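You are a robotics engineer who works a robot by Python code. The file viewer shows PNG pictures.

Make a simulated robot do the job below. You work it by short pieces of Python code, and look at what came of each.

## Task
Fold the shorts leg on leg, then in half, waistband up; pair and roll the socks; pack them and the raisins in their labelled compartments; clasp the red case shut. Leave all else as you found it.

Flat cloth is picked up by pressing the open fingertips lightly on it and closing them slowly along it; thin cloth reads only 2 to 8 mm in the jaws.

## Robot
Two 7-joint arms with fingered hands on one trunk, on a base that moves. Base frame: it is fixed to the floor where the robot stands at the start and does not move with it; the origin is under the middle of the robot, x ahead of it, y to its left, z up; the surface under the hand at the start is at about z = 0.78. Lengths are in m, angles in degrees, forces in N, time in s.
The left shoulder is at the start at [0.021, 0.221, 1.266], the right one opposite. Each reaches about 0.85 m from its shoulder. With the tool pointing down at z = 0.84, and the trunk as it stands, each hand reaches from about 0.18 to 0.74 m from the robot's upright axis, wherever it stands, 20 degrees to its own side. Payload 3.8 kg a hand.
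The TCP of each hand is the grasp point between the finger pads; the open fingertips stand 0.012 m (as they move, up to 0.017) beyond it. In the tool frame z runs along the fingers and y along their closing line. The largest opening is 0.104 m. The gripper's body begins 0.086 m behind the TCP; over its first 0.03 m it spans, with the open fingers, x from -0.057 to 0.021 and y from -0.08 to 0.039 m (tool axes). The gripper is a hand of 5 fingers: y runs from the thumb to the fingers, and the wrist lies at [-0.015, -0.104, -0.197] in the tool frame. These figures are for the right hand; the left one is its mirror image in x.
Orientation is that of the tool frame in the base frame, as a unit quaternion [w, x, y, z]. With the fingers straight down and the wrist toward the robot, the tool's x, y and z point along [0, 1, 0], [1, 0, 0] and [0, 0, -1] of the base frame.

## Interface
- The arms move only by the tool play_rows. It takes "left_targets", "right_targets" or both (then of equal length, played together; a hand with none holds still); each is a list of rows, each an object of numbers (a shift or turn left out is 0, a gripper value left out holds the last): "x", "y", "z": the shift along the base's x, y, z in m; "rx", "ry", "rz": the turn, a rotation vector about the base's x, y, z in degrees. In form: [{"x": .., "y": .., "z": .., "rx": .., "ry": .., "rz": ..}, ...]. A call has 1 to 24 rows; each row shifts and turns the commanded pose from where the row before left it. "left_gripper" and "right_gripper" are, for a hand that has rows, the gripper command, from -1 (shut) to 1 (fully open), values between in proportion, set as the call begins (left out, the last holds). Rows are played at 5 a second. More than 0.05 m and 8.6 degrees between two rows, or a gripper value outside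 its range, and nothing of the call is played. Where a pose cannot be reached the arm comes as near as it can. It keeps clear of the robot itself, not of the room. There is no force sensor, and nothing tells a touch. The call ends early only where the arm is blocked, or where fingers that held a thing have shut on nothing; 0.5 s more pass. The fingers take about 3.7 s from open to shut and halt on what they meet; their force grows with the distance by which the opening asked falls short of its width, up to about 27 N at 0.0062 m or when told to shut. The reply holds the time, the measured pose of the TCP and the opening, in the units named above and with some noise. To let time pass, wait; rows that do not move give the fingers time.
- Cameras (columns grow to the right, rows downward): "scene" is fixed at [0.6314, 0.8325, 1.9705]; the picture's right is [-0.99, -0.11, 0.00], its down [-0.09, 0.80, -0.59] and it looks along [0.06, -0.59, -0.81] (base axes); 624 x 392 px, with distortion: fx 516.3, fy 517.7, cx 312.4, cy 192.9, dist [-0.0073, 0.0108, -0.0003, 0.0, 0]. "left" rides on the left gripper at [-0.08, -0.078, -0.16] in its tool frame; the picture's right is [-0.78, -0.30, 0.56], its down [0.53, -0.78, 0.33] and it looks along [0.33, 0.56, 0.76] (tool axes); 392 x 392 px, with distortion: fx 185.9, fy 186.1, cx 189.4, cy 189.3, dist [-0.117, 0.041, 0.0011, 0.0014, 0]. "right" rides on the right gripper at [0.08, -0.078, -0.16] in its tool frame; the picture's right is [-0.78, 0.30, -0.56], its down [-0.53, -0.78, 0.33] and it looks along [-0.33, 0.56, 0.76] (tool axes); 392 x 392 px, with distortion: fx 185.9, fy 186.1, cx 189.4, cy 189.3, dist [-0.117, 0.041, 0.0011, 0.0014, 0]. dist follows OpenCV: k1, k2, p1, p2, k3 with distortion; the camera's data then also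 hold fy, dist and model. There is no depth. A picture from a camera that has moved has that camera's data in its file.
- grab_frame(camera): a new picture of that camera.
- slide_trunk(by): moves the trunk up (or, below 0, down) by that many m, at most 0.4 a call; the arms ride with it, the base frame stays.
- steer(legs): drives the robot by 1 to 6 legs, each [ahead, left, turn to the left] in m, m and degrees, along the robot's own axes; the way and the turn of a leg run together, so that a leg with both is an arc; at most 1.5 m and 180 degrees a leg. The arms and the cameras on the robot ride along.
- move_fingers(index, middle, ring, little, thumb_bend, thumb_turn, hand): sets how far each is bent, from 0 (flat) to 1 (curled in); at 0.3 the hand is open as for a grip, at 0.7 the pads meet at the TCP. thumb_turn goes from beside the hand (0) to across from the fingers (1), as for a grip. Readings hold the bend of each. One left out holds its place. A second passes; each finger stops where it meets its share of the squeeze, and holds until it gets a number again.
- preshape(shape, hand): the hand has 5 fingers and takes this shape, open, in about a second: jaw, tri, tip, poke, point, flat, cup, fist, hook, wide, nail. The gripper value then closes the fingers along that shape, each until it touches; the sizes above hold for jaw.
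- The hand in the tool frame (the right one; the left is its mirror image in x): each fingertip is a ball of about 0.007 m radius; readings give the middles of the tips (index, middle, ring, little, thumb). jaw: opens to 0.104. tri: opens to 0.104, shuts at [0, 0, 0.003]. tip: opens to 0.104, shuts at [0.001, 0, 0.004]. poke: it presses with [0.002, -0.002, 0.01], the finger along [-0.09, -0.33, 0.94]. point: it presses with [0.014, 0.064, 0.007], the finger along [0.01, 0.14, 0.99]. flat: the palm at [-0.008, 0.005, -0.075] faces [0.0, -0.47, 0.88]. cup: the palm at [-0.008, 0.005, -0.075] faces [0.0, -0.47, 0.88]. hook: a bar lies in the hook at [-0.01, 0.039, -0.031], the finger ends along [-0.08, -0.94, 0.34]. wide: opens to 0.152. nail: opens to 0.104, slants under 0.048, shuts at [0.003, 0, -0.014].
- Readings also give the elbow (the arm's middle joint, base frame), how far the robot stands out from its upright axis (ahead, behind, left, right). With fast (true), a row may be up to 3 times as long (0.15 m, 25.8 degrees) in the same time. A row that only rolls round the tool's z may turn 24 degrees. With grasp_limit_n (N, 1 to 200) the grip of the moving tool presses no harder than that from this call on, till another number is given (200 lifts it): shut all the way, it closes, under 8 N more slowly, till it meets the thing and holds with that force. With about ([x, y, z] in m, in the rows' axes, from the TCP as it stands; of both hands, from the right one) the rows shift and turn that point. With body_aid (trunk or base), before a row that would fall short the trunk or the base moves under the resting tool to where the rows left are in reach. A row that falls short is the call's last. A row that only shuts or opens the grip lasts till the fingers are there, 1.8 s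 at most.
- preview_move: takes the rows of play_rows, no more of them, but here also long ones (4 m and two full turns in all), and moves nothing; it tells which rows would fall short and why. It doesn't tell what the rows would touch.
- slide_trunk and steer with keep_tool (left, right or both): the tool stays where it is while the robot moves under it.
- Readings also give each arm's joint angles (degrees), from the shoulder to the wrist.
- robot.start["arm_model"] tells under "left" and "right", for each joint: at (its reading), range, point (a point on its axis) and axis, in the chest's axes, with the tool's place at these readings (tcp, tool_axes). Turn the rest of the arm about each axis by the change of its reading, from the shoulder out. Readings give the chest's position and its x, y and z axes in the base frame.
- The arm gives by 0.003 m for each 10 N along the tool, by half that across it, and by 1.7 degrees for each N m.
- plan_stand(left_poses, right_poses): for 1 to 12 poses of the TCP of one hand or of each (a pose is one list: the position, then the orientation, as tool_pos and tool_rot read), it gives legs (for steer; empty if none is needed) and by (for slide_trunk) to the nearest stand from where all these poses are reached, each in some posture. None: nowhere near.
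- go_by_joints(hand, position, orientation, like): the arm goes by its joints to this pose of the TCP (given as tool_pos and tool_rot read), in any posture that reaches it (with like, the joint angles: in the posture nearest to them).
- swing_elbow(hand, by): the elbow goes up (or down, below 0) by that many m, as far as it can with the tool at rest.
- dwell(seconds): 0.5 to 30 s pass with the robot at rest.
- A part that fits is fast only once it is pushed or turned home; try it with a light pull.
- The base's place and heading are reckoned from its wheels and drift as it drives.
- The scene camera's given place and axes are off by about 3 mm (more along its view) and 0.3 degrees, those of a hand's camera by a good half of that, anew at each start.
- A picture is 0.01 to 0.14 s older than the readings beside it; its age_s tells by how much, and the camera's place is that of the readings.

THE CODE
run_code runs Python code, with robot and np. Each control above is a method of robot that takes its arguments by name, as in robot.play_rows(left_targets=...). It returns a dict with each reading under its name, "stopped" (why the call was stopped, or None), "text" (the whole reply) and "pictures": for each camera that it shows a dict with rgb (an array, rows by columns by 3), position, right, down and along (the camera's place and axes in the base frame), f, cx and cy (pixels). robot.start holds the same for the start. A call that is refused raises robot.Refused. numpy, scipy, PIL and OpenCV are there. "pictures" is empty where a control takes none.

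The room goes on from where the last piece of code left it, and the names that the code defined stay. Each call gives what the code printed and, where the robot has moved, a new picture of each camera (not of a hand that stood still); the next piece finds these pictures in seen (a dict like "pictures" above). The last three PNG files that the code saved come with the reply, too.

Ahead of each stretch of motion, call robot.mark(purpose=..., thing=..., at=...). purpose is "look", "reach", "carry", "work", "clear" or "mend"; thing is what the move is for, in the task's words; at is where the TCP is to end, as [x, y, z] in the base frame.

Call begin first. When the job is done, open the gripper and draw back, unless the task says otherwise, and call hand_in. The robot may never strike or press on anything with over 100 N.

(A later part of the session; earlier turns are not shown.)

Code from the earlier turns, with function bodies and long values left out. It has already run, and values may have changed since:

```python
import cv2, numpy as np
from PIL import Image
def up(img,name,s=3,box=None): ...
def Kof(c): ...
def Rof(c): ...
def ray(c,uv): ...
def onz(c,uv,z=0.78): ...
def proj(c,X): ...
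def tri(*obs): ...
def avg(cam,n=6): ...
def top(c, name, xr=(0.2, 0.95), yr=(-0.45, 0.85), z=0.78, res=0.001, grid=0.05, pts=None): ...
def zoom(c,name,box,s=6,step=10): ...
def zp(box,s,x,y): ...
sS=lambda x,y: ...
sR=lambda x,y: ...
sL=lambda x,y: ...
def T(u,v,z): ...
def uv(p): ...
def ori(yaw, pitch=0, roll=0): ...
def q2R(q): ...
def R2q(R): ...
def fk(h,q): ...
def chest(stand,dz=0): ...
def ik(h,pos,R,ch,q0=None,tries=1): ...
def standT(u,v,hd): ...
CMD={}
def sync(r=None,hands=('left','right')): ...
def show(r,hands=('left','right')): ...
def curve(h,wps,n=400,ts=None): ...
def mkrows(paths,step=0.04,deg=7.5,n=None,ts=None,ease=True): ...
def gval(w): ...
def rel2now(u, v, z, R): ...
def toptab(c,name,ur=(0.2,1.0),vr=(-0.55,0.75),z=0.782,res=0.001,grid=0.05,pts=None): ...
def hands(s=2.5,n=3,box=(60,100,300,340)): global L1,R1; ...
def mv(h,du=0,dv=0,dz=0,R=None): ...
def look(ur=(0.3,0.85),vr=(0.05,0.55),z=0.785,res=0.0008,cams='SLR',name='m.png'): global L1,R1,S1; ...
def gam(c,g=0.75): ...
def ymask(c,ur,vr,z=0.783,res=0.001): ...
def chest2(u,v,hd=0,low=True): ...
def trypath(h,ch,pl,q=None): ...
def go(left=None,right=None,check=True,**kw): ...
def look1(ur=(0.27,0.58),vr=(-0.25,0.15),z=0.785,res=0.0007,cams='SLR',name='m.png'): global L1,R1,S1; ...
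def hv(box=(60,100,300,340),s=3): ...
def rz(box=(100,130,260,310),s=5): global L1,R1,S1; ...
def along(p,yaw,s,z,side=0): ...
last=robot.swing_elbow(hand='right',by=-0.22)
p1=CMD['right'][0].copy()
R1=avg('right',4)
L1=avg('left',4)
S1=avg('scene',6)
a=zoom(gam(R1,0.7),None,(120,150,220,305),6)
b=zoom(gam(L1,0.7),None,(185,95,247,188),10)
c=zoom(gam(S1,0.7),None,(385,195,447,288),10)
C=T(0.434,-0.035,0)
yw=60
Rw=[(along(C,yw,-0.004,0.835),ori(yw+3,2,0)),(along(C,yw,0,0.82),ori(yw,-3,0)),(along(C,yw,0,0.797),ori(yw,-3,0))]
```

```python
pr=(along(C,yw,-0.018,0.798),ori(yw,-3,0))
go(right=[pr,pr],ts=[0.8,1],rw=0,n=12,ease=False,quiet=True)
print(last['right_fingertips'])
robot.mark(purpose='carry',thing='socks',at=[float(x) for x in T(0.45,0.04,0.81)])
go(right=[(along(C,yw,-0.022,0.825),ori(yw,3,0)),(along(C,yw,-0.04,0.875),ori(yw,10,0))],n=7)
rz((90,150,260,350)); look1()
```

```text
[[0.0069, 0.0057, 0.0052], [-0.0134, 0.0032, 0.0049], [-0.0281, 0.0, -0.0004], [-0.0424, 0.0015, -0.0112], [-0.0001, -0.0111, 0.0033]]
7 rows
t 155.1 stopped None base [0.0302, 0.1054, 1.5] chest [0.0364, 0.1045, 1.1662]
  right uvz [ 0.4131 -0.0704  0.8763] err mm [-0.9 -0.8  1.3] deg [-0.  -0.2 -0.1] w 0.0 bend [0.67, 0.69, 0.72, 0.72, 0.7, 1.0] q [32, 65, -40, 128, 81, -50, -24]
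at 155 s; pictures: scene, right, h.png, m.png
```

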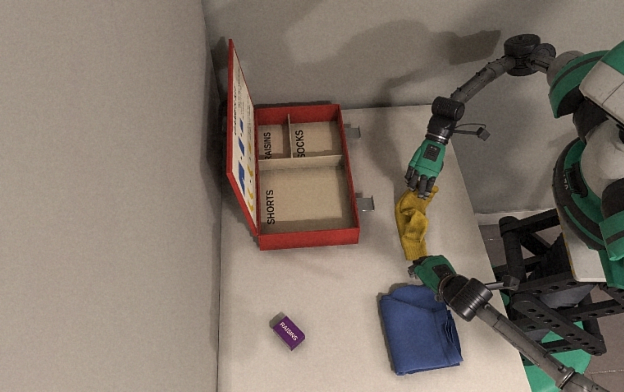

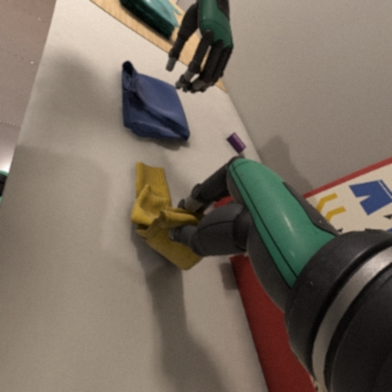

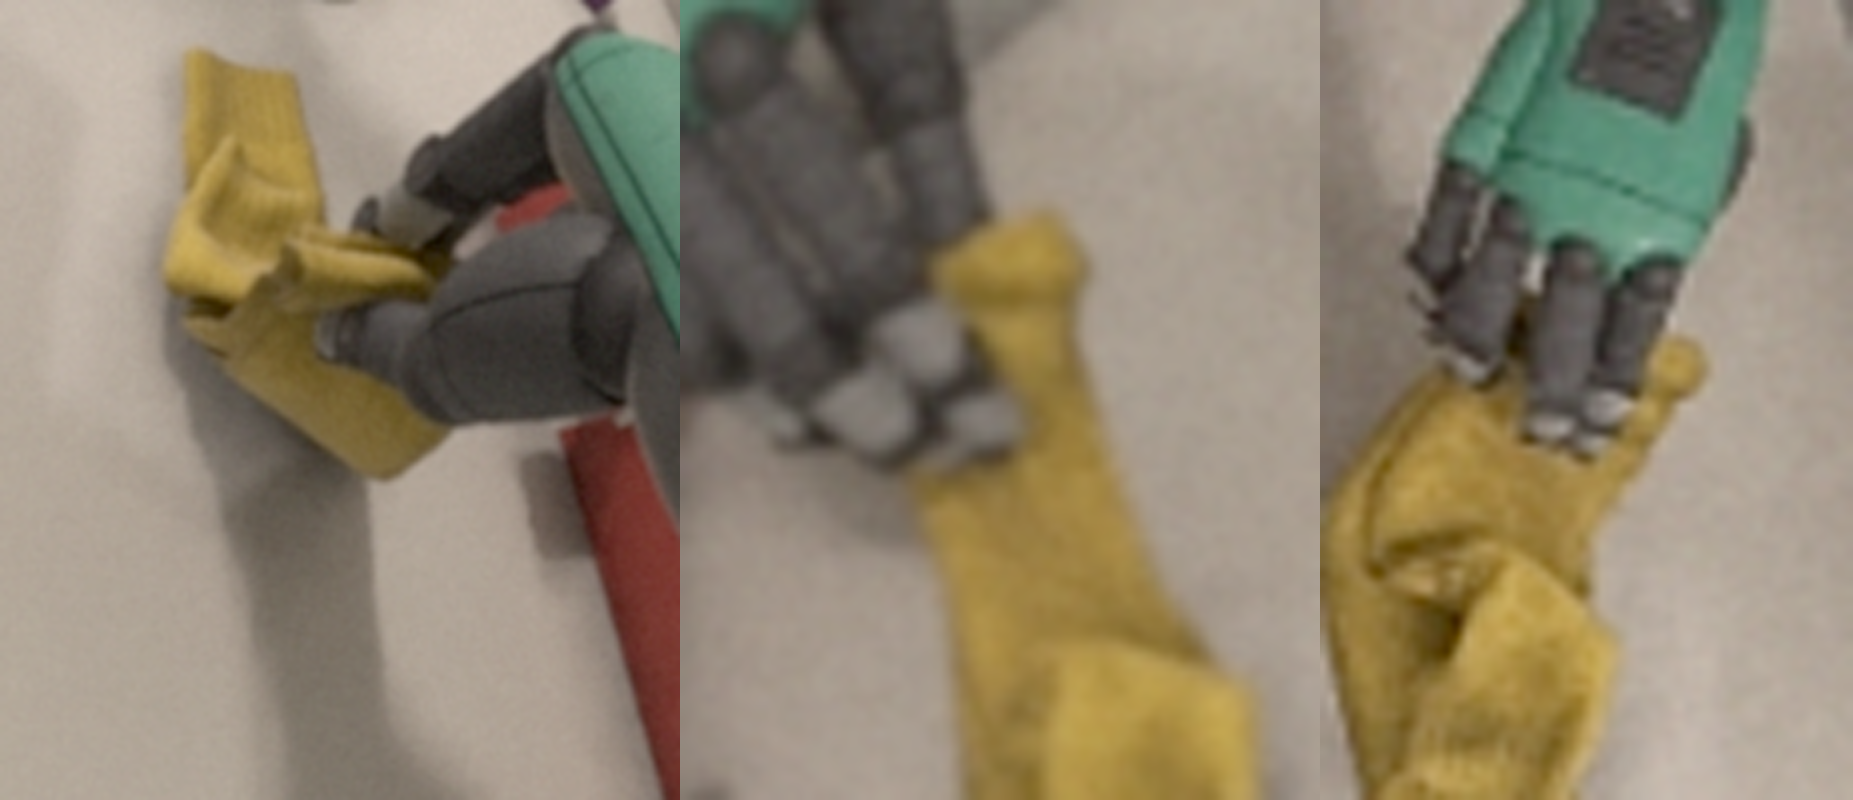

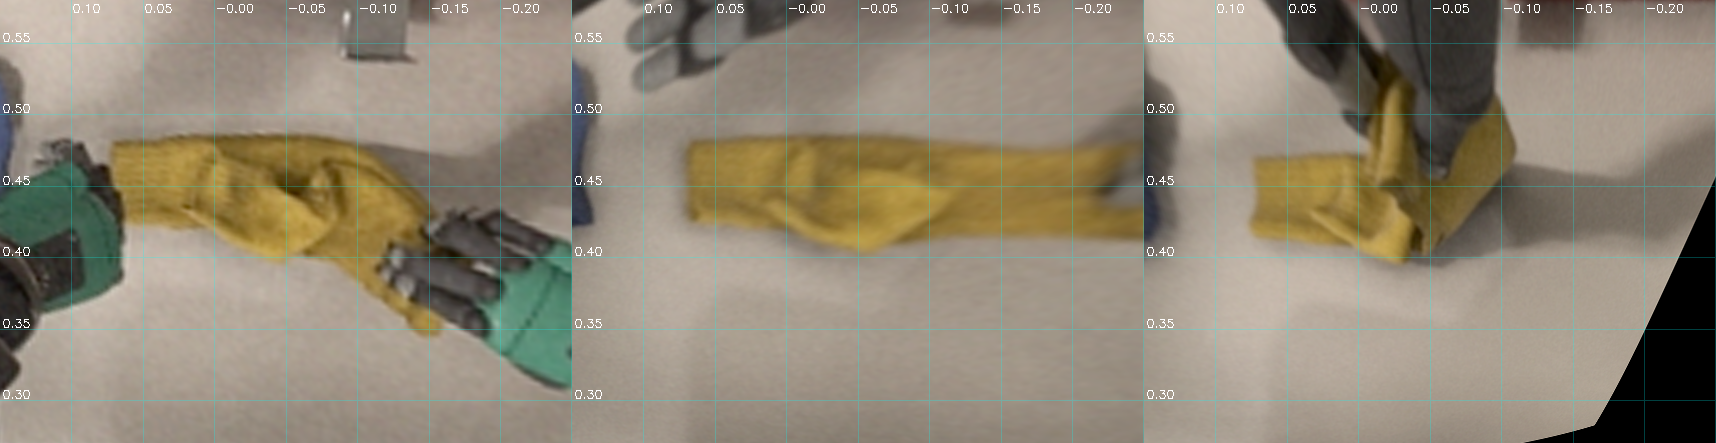

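```python
Rw=[(T(0.405,-0.11,0.98),ori(64,22,0)),(T(0.40,-0.17,1.085),ori(70,35,0))]
go(right=Rw,prev=True)
go(right=Rw,n=12)
print(uv(last['right_elbow']))
L1=robot.grab_frame(camera='left')['pictures']['left'];R1=robot.grab_frame(camera='right')['pictures']['right'];S1=robot.grab_frame(camera='scene')['pictures']['scene']
a=zoom(gam(R1,0.7),None,(90,170,240,370),4); b=zoom(gam(L1,0.7),None,(130,0,250,160),5); c=zoom(gam(S1,0.7),None,(370,90,490,250),5)
Image.fromarray(np.hstack([a,b,c])).save('a.png')
```

```text
7 rows: every row is in reach
right fingertips at the last pose, as now bent (base frame): [[0.419, -0.082, 1.086], [0.432, -0.085, 1.084], [0.452, -0.096, 1.086], [0.465, -0.103, 1.097], [0.422, -0.097, 1.077]]
12 rows
t 158.2 stopped None base [0.0302, 0.1054, 1.6] chest [0.0361, 0.1045, 1.1672]
  right uvz [ 0.3995 -0.1707  1.0855] err mm [-0.5 -0.7  0.5] deg [0.  0.1 0. ] w 0.0 bend [0.66, 0.69, 0.72, 0.72, 0.7, 1.0] q [41, 96, -32, 118, 164, -57, -78]
[ 0.0215 -0.4189  1.1879]
at 159 s; pictures: scene, right, a.png
```

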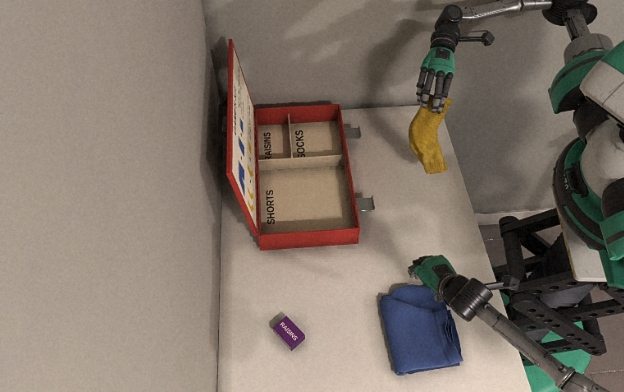

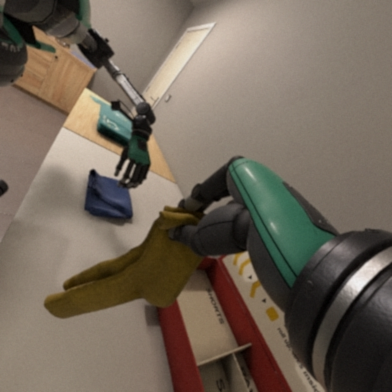

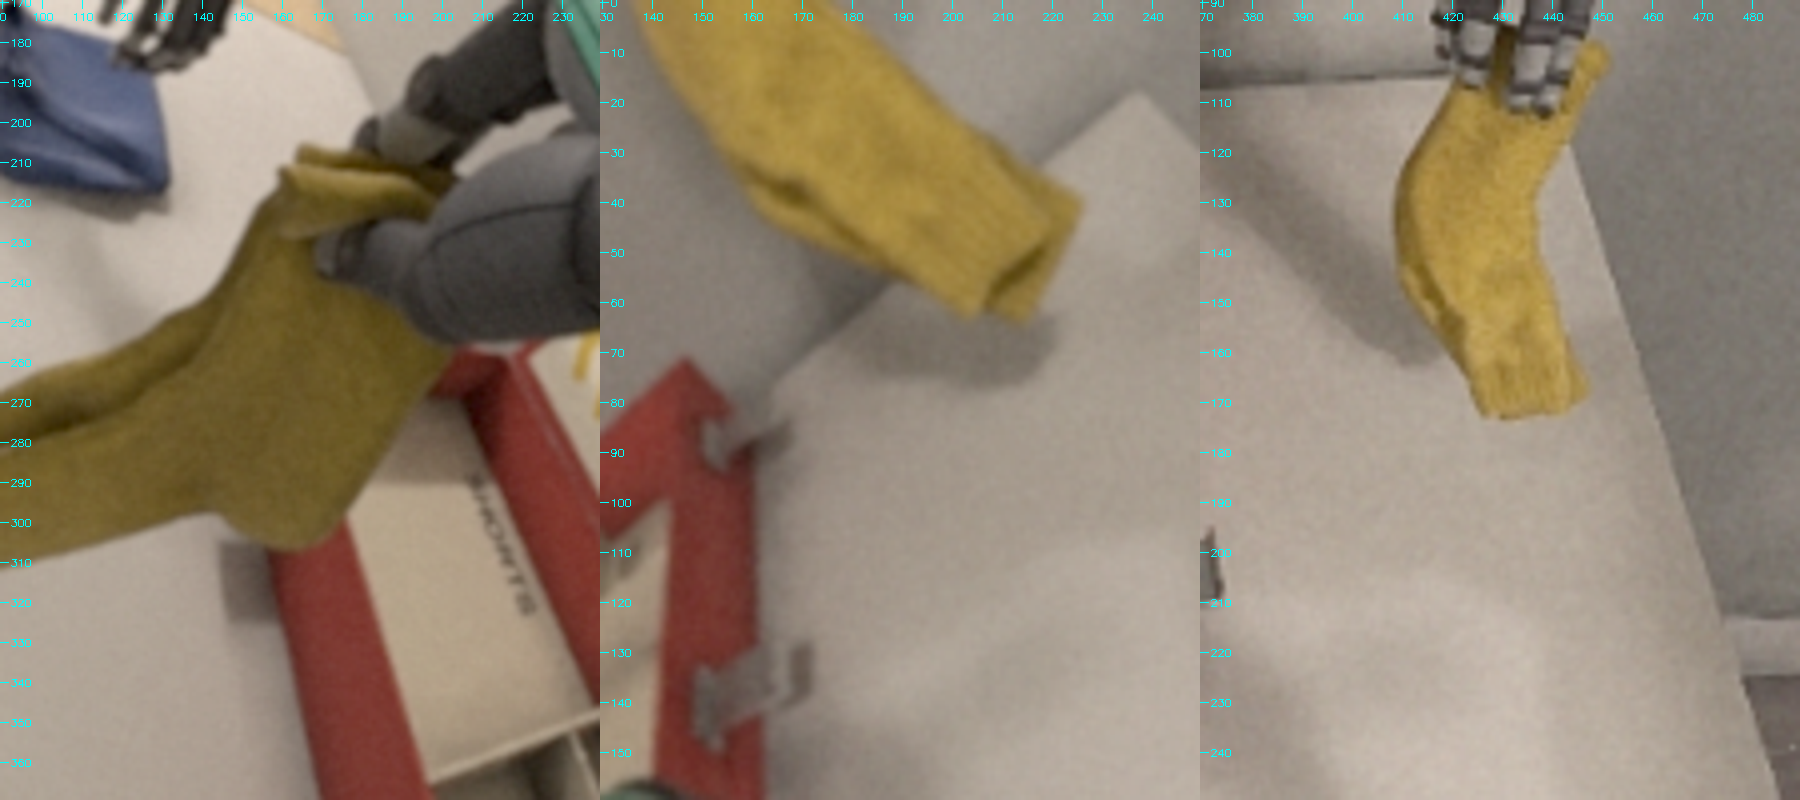

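```python
X,e=tri((S1,(436,172)),(L1,(212,53))); print('cuff',uv(X),e)
Rw=[(T(0.402,-0.19,1.062),ori(72,30,0)),(T(0.413,-0.14,1.02),ori(76,26,0)),(T(0.432,-0.058,0.935),ori(82,18,0)),(T(0.452,0.028,0.85),ori(92,10,0))]
Lw=[mv('left',dv=0.01),mv('left',du=0.01,dv=0.025,dz=0.003),mv('left',du=0.02,dv=0.05,dz=0.006),(T(0.49,0.275,0.91),ori(-72,0,0))]
go(Lw,Rw,ts=[1,2.3,4.4,6.5],n=19)
print(uv(last['right_elbow']),uv(last['left_elbow']))
rz((70,170,260,392)); look1(vr=(-0.28,0.14))
```

```text
cuff [ 0.3751 -0.1276  0.8898] [0.001, 0.001]
19 rows
t 163.4 stopped None base [0.0302, 0.1054, 1.5] chest [0.0363, 0.1045, 1.1661]
  left uvz [0.4904 0.2759 0.9105] err mm [0.4 0.9 0.5] deg [-0.2 -0.2 -0. ] w 0.0425 bend [0.54, 0.54, 0.54, 0.54, 0.54, 1.0] q [74, 88, -76, 122, 106, -51, -36]
  right uvz [0.4519 0.0281 0.8503] err mm [-0.1  0.1  0.3] deg [ 0.3 -0.  -0.4] w 0.0 bend [0.67, 0.7, 0.72, 0.72, 0.7, 1.0] q [54, 38, -61, 103, 95, -65, -54]
[ 0.2181 -0.3196  1.0058] [0.2189 0.5871 1.152 ]
at 164 s; pictures: scene, right, left, m.png
```

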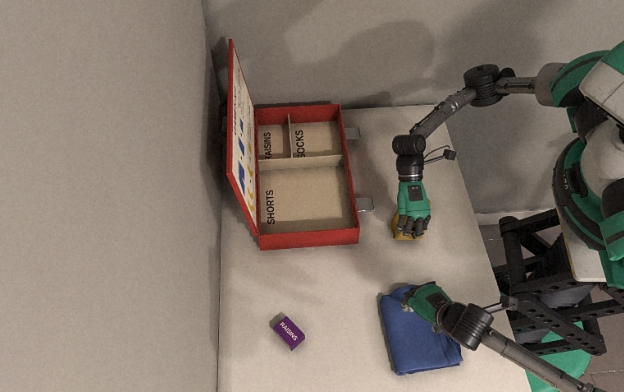

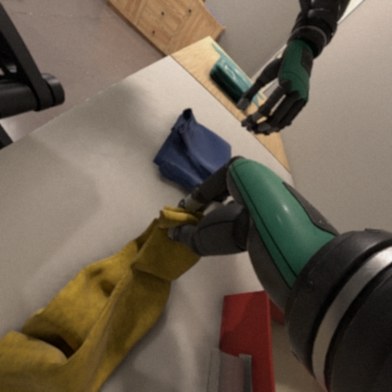

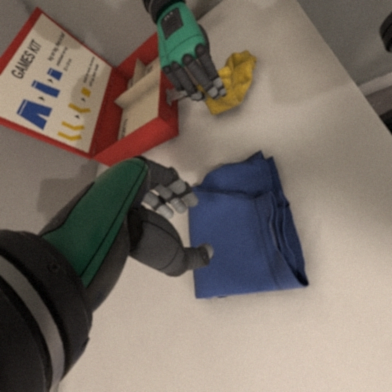

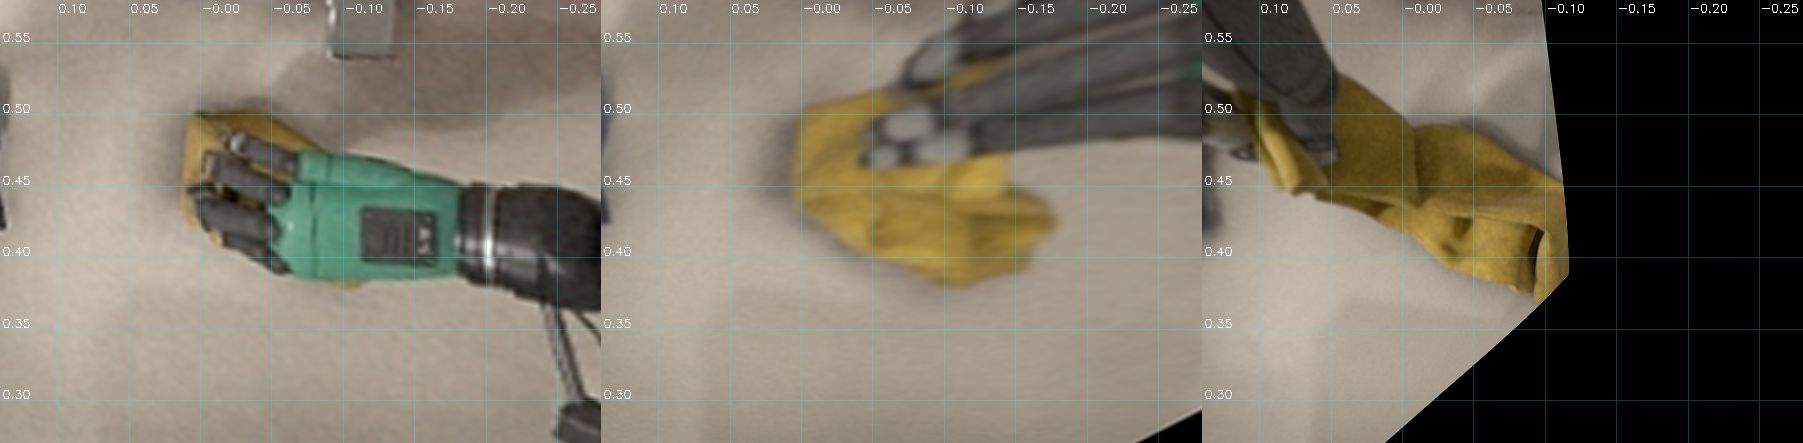

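```python
R1=avg('right',3);L1=avg('left',3)
a=zoom(gam(R1,0.6),None,(0,192,220,392),5); b=zoom(gam(L1,0.65),None,(190,35,270,135),10)
Image.fromarray(np.hstack([a,b])).save('a.png')
print(uv(R1['position']),uv(L1['position']))
```

```text
[ 0.3743 -0.0793  0.9938] [0.39   0.3253 1.07  ]
at 164 s; pictures: a.png
```

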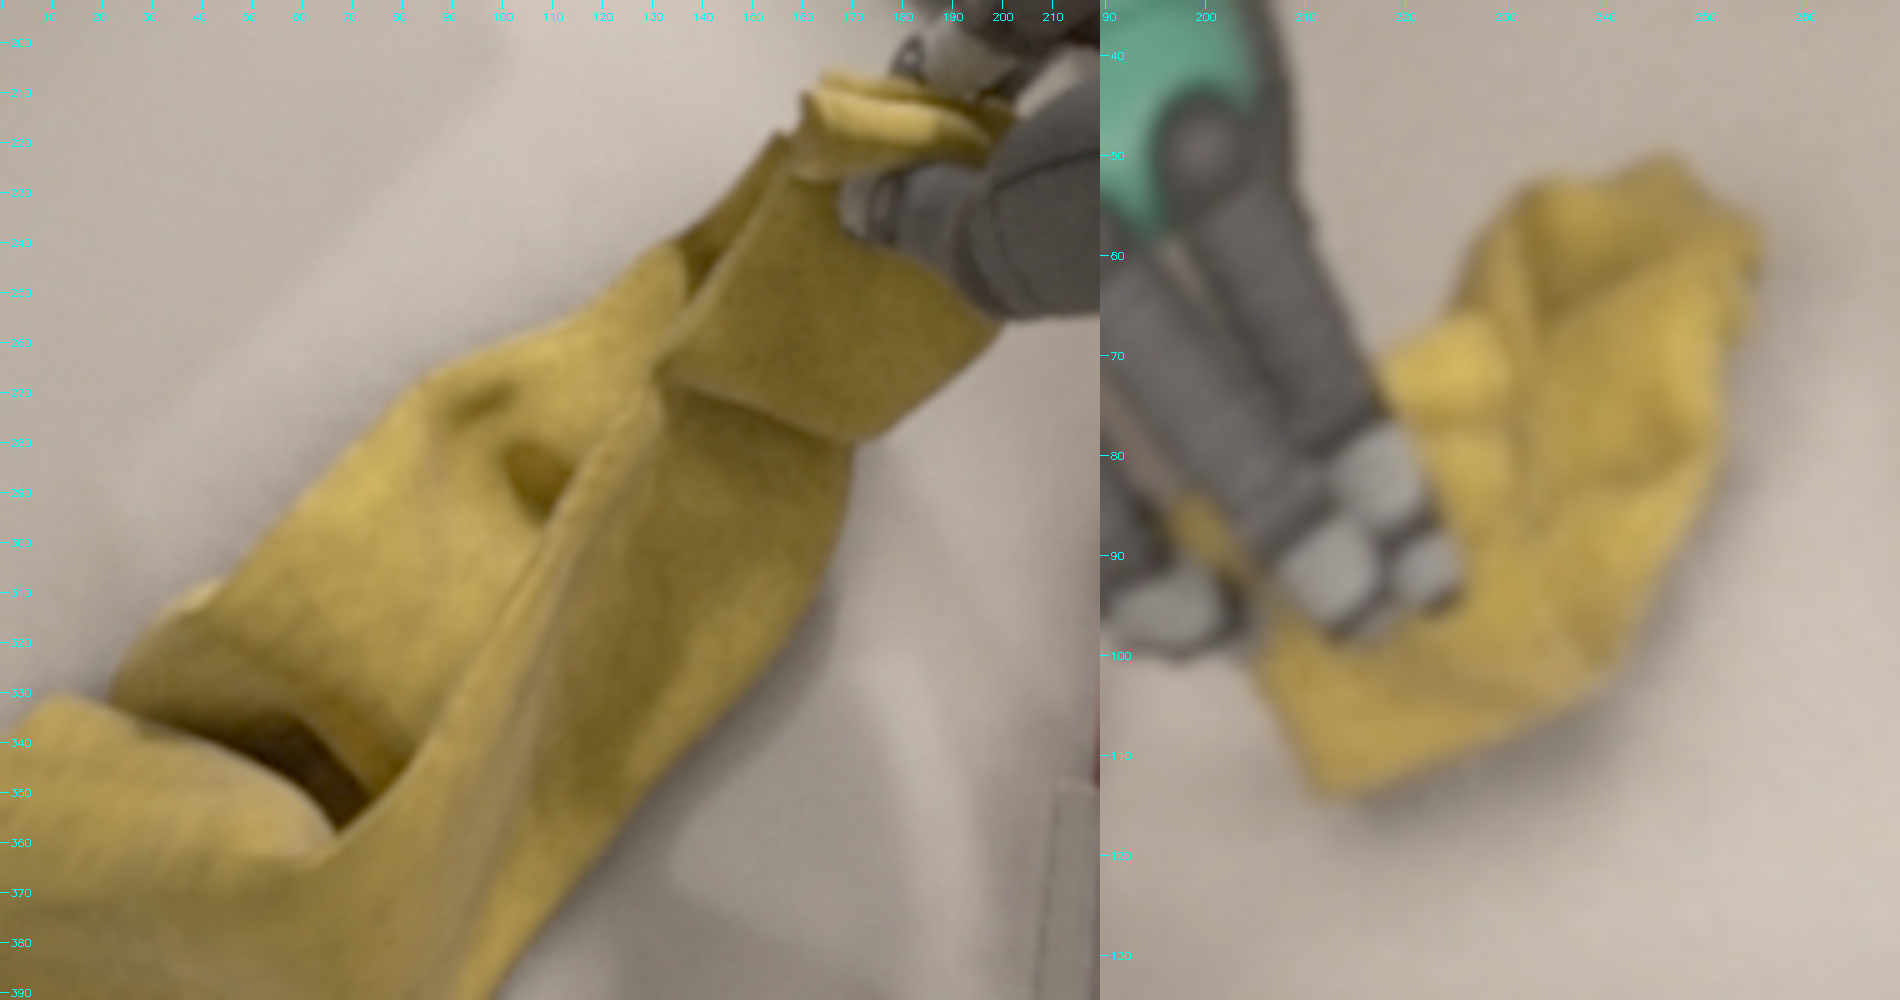

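```python
robot.mark(purpose='mend',thing='socks',at=[float(x) for x in T(0.45,0.04,0.83)])
Rw=[(T(0.43,-0.06,0.97),ori(82,14,0)),(T(0.405,-0.215,1.035),ori(70,18,0))]
go(right=Rw,n=12)
print(uv(last['right_elbow']))
def three(bR=(0,192,220,392),bL=(130,0,270,130),bS=(370,100,490,250)):
    global L1,R1,S1
    L1=avg('left',2);R1=avg('right',2);S1=avg('scene',2)
    ims=[zoom(gam(R1,0.65),None,bR,3),zoom(gam(L1,0.7),None,bL,5),zoom(gam(S1,0.7),None,bS,5)]
    H=max(i.shape[0] for i in ims); Image.fromarray(np.hstack([np.pad(i,((0,H-i.shape[0]),(0,0),(0,0))) for i in ims])).save('a.png')
three()
```

```text
12 rows
t 166.4 stopped None base [0.0302, 0.1054, 1.6] chest [0.0361, 0.1044, 1.1666]
  right uvz [ 0.4048 -0.2153  1.0358] err mm [-0.2 -0.3  0.8] deg [ 0.2 -0.5  0.1] w 0.0 bend [0.67, 0.69, 0.72, 0.72, 0.7, 1.0] q [45, 90, -33, 114, 140, -65, -65]
[ 0.0381 -0.4221  1.1631]
at 170 s; pictures: scene, right, a.png
```

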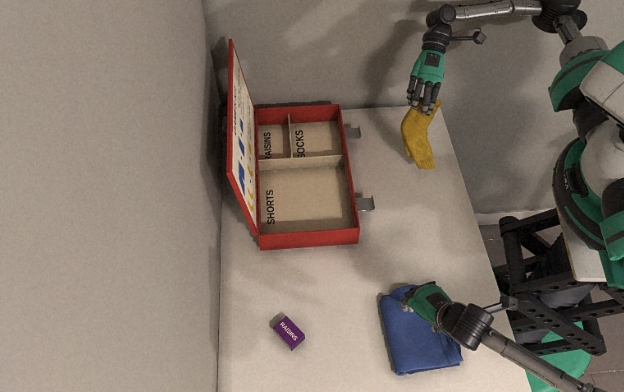

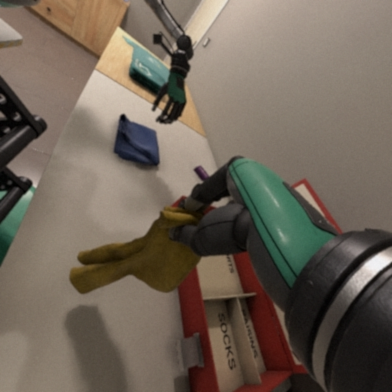

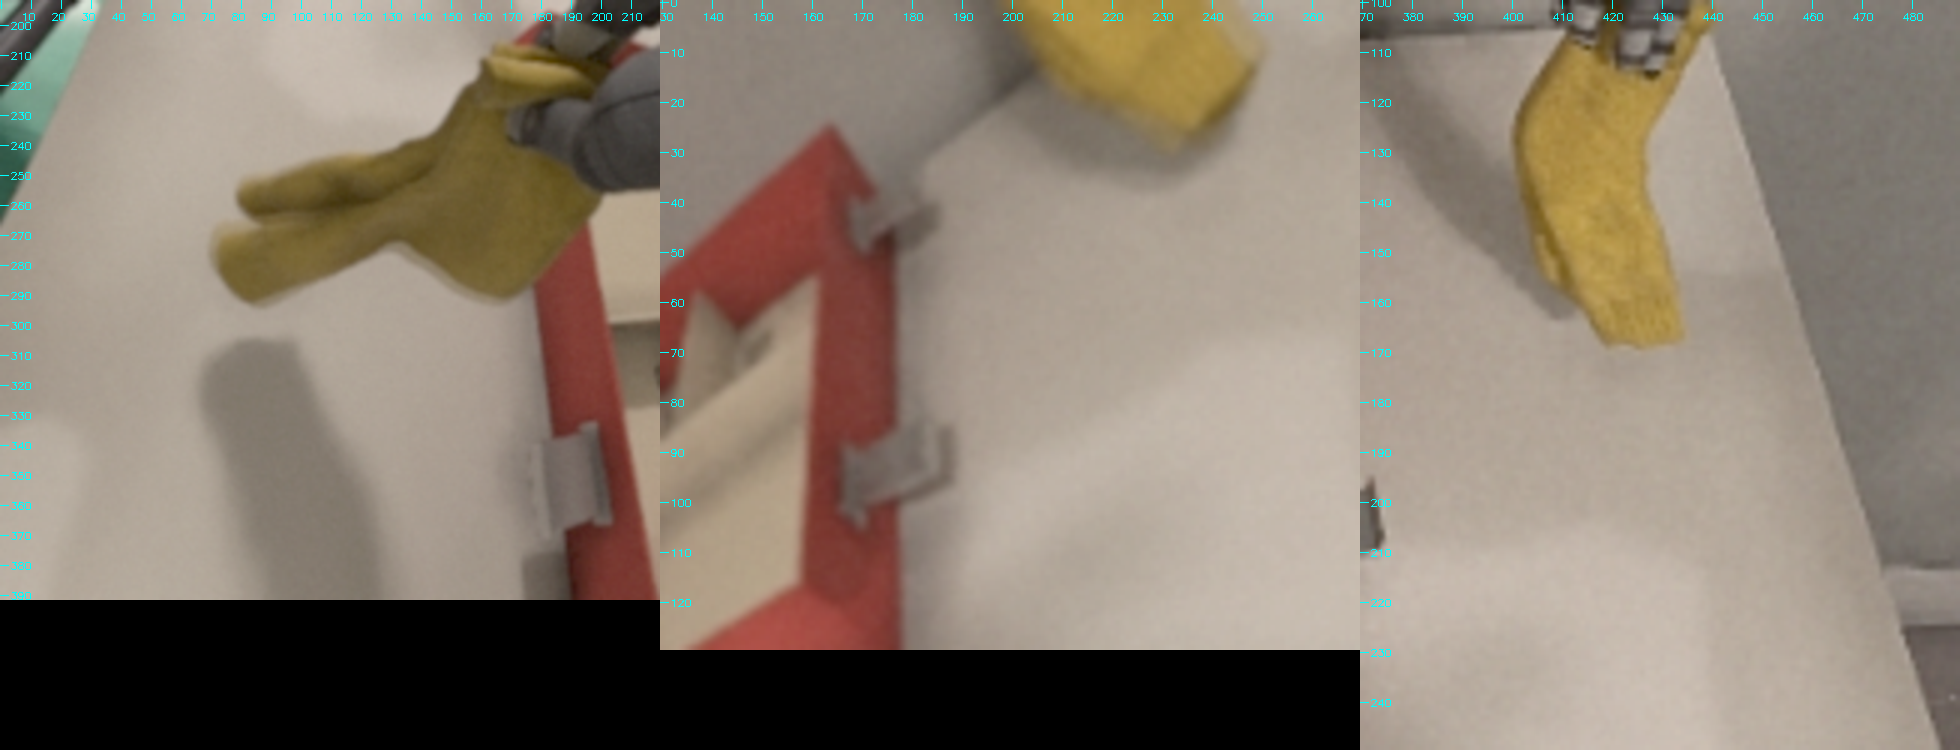

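```python
three()
def ym(c):
    h=cv2.cvtColor(c['rgb'],cv2.COLOR_RGB2HSV); return (h[...,0]>15)&(h[...,0]<35)&(h[...,1]>140)
print(uv(tri((S1,(419,168)),(L1,(233,29)))[0]),tri((S1,(419,168)),(L1,(233,29)))[1],uv(tri((S1,(434,167)),(L1,(249,10)))[0]))
print(uv(tri((S1,(434,167)),(R1,(79,252)))[0]),tri((S1,(434,167)),(R1,(79,252)))[1],uv(tri((S1,(402,130)),(R1,(166,290)))[0]))
```

```text
[ 0.4002 -0.1901  0.8297] [0.0016, 0.0016] [ 0.3603 -0.1784  0.8468]
[ 0.3515 -0.1834  0.8357] [0.0068, 0.0068] [ 0.4492 -0.2553  0.923 ]
at 170 s; pictures: a.png
```

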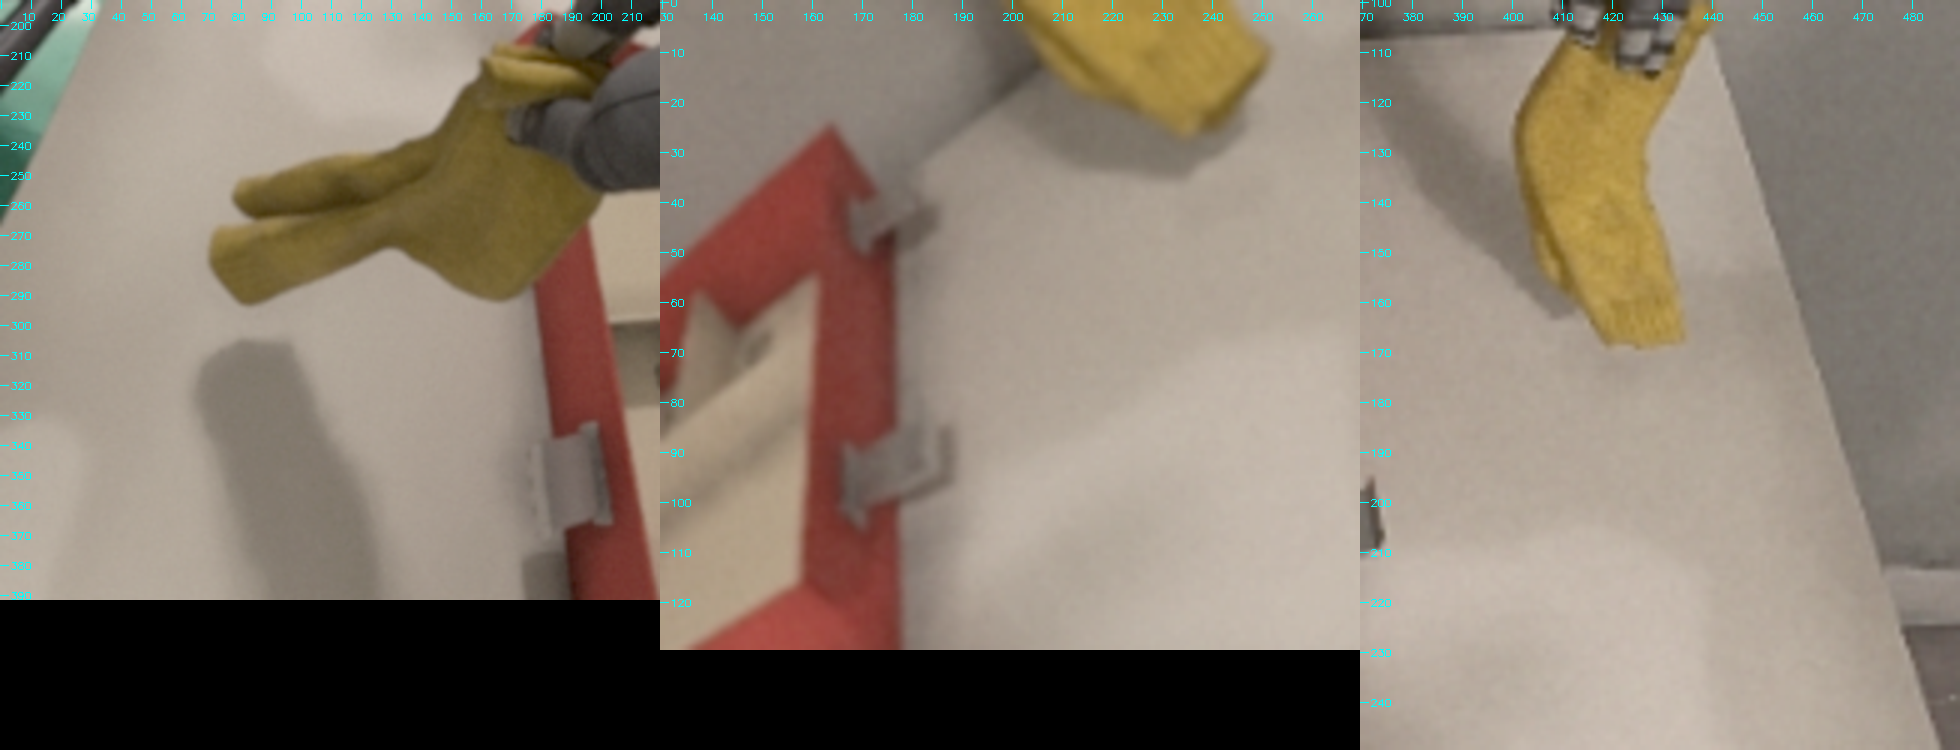

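```python
Rw=[(T(0.40,-0.235,1.01),ori(70,-8,0)),(T(0.402,-0.225,0.982),ori(71,-25,0)),(T(0.412,-0.185,0.968),ori(73,-27,0)),(T(0.424,-0.135,0.96),ori(75,-27,0))]
go(right=Rw,prev=True)
go(right=Rw,ts=[3,6,8,10],n=12)
print(uv(last['right_elbow']))
three(bR=(0,150,220,392),bL=(170,0,290,110),bS=(370,110,490,240))
```

```text
9 rows: every row is in reach
right fingertips at the last pose, as now bent (base frame): [[0.435, -0.048, 0.953], [0.448, -0.051, 0.953], [0.469, -0.054, 0.961], [0.484, -0.048, 0.971], [0.439, -0.063, 0.962]]
12 rows
t 172.5 stopped None base [0.0302, 0.1054, 1.5] chest [0.0363, 0.1044, 1.1661]
  right uvz [ 0.4236 -0.1356  0.9608] err mm [-0.4 -0.6  0.8] deg [ 0.1 -0.1  0. ] w 0.0 bend [0.67, 0.7, 0.72, 0.72, 0.7, 1.0] q [67, 48, -52, 116, 82, -102, -24]
[ 0.2154 -0.3587  1.0701]
at 173 s; pictures: scene, right, a.png
```

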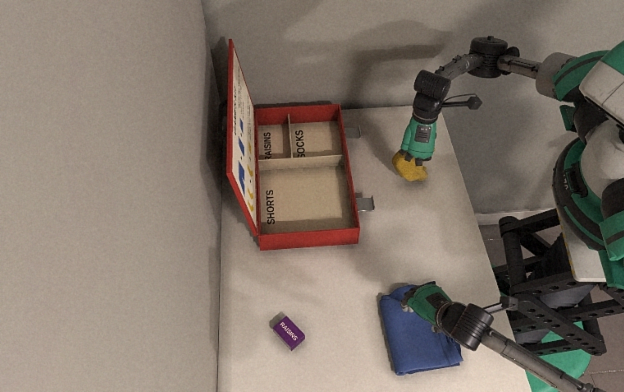

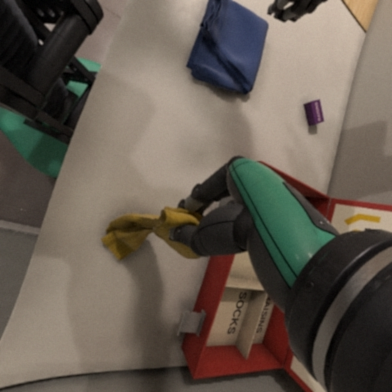

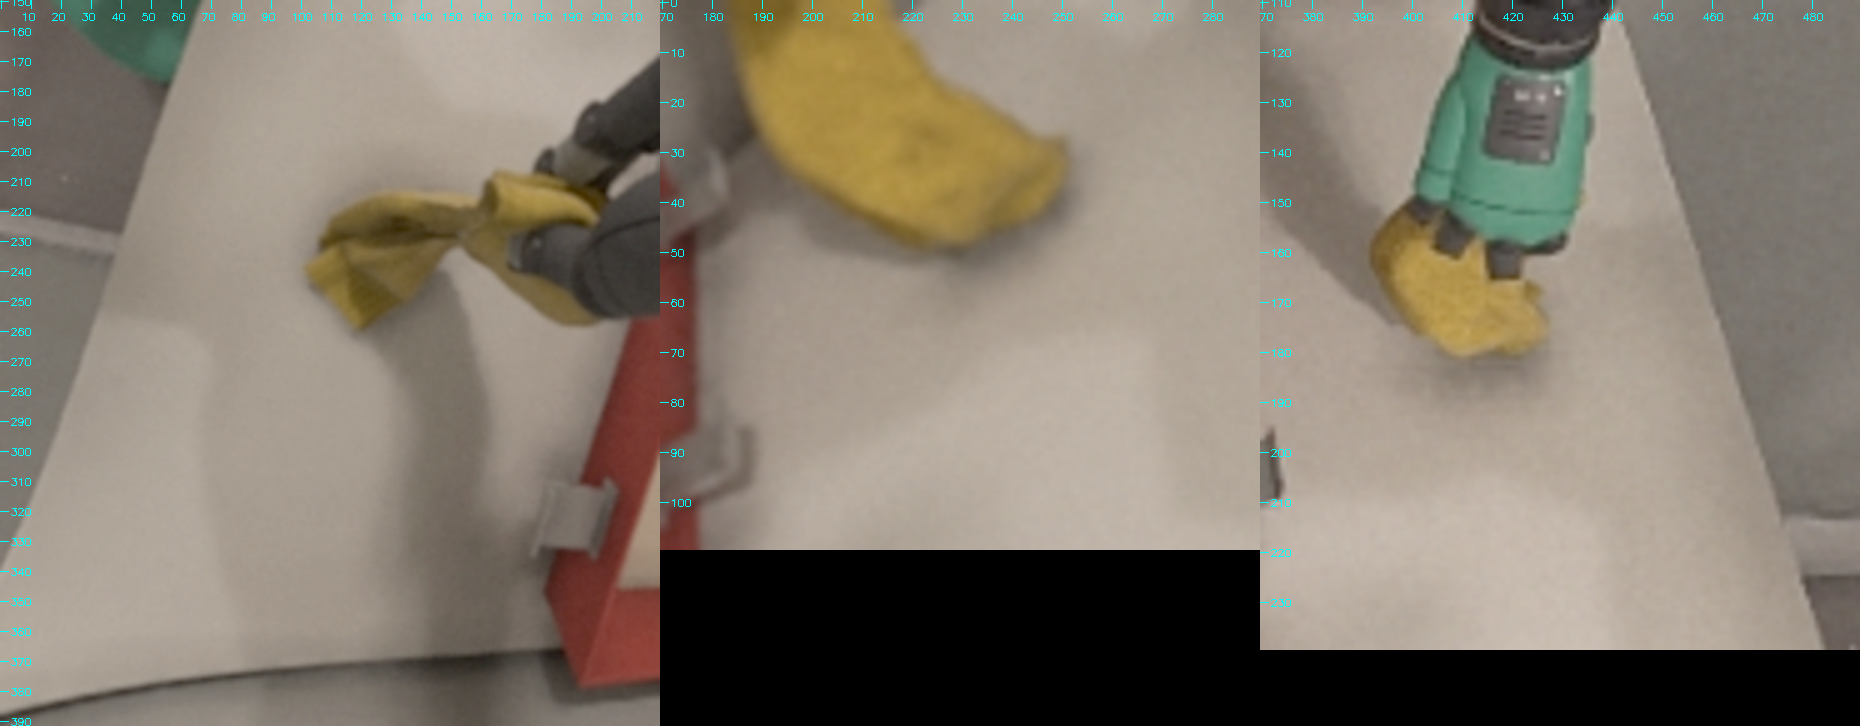

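```python
Rw=[(T(0.44,-0.06,0.915),ori(80,-22,0)),(T(0.452,0.01,0.865),ori(86,-12,0)),(T(0.458,0.058,0.828),ori(92,0,0))]
go(right=Rw,n=11)
three(bR=(0,170,220,392),bL=(170,40,290,150),bS=(370,150,490,270)); look1(vr=(-0.28,0.14))
```

```text
11 rows
t 175.6 stopped None base [0.0302, 0.1054, 1.5] chest [0.0364, 0.1046, 1.1661]
  right uvz [0.4577 0.0573 0.8288] err mm [-0.3 -0.7  0.8] deg [ 0.2 -0.3 -0.4] w 0.0 bend [0.66, 0.7, 0.72, 0.72, 0.7, 1.0] q [52, 27, -58, 100, 77, -74, -45]
at 176 s; pictures: scene, right, a.png, m.png
```

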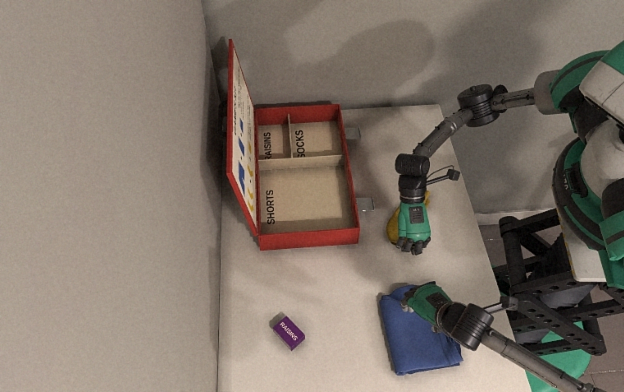

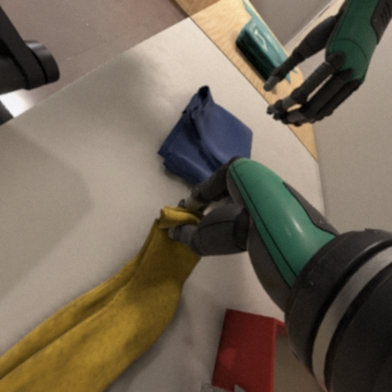

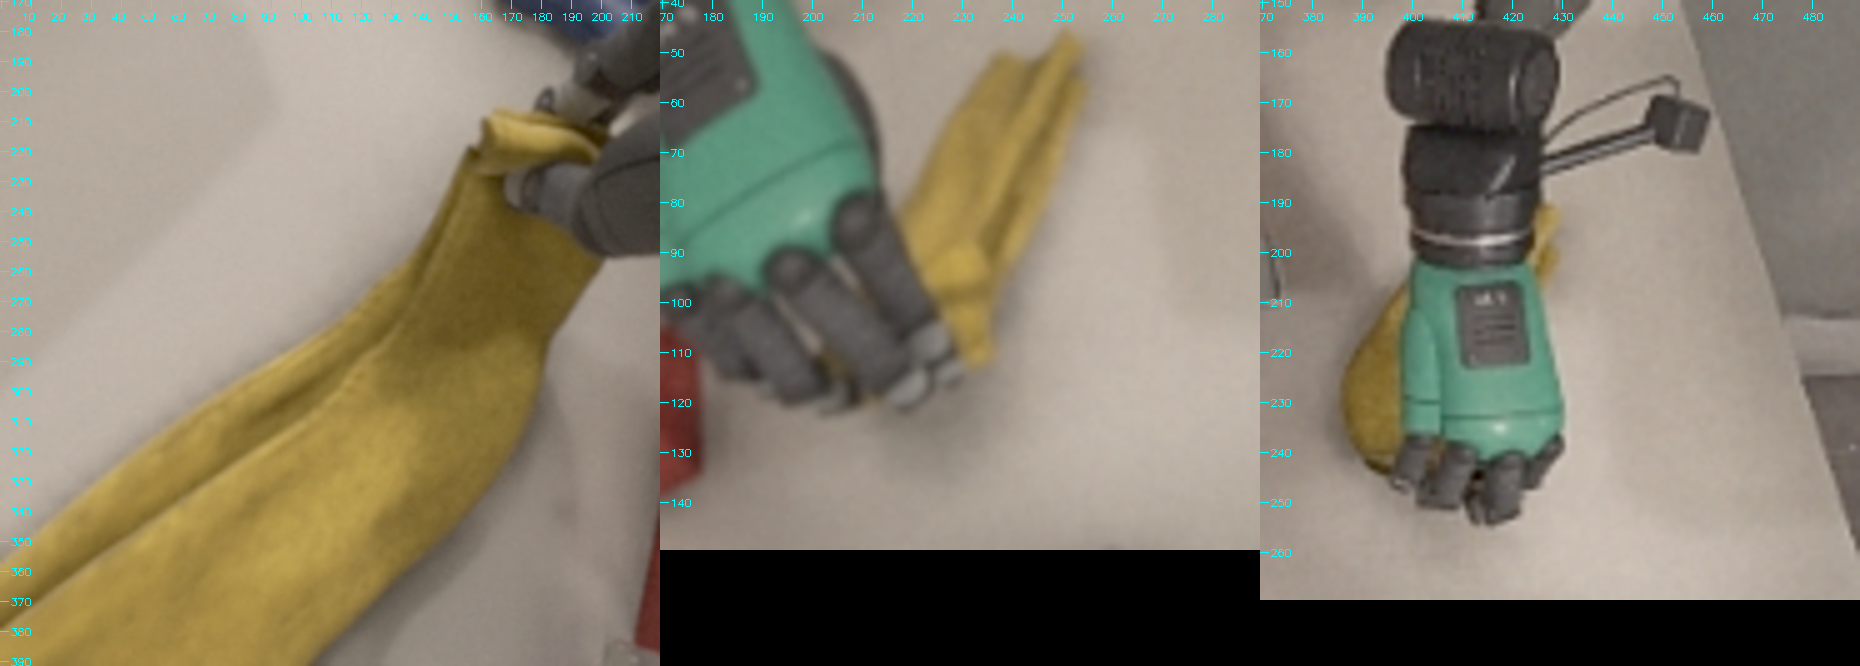

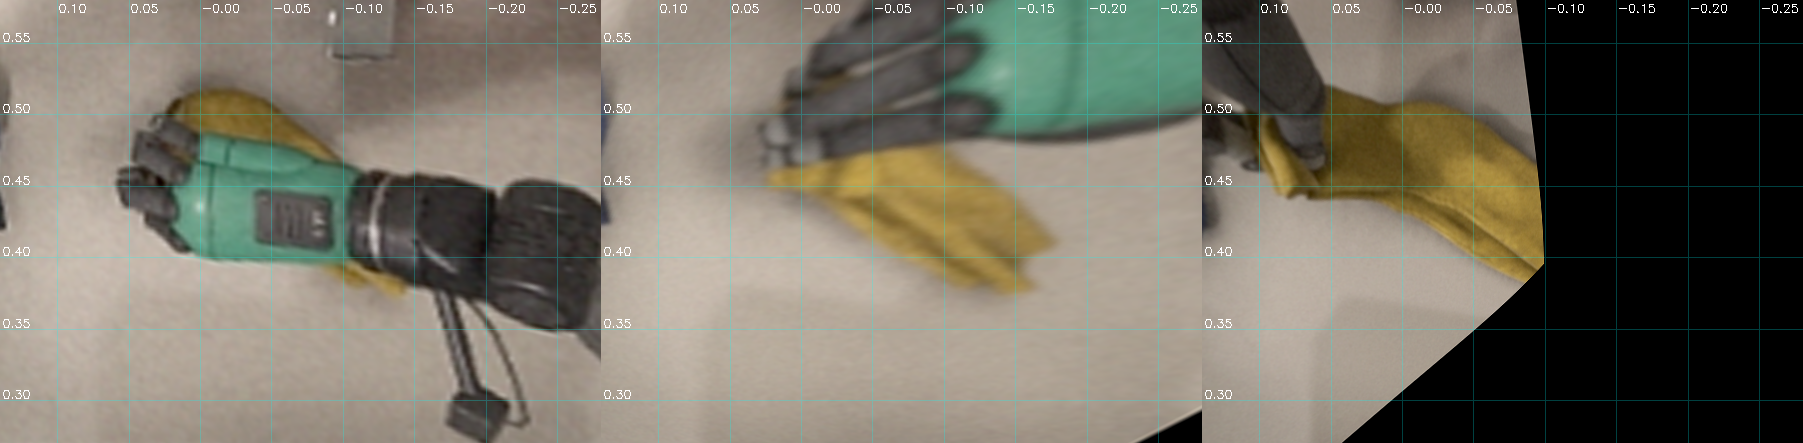

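```python
robot.mark(purpose='work',thing='socks',at=[float(x) for x in T(0.464,0.032,0.806)])
Rw=[(T(0.459,0.062,0.812),ori(92,12,0)),(T(0.461,0.05,0.808),ori(88,32,0)),(T(0.463,0.032,0.806),ori(82,48,0))]
go(right=Rw,prev=True)
go(right=Rw,n=10)
print(uv(last['right_elbow']))
rz((80,150,260,350)); look1(vr=(-0.28,0.14))
```

```text
8 rows: every row is in reach
right fingertips at the last pose, as now bent (base frame): [[0.44, 0.127, 0.809], [0.453, 0.126, 0.807], [0.475, 0.12, 0.807], [0.49, 0.114, 0.816], [0.445, 0.115, 0.797]]
10 rows
t 177.9 stopped None base [0.0302, 0.1054, 1.5] chest [0.0364, 0.1045, 1.1657]
  right uvz [0.4629 0.0315 0.8062] err mm [-0.1 -0.5  0.2] deg [-0.1 -0.2 -0.3] w 0.0 bend [0.66, 0.68, 0.72, 0.72, 0.7, 1.0] q [23, 28, -34, 86, 119, -64, -93]
[ 0.1315 -0.267   0.9129]
at 181 s; pictures: scene, right, h.png, m.png
```

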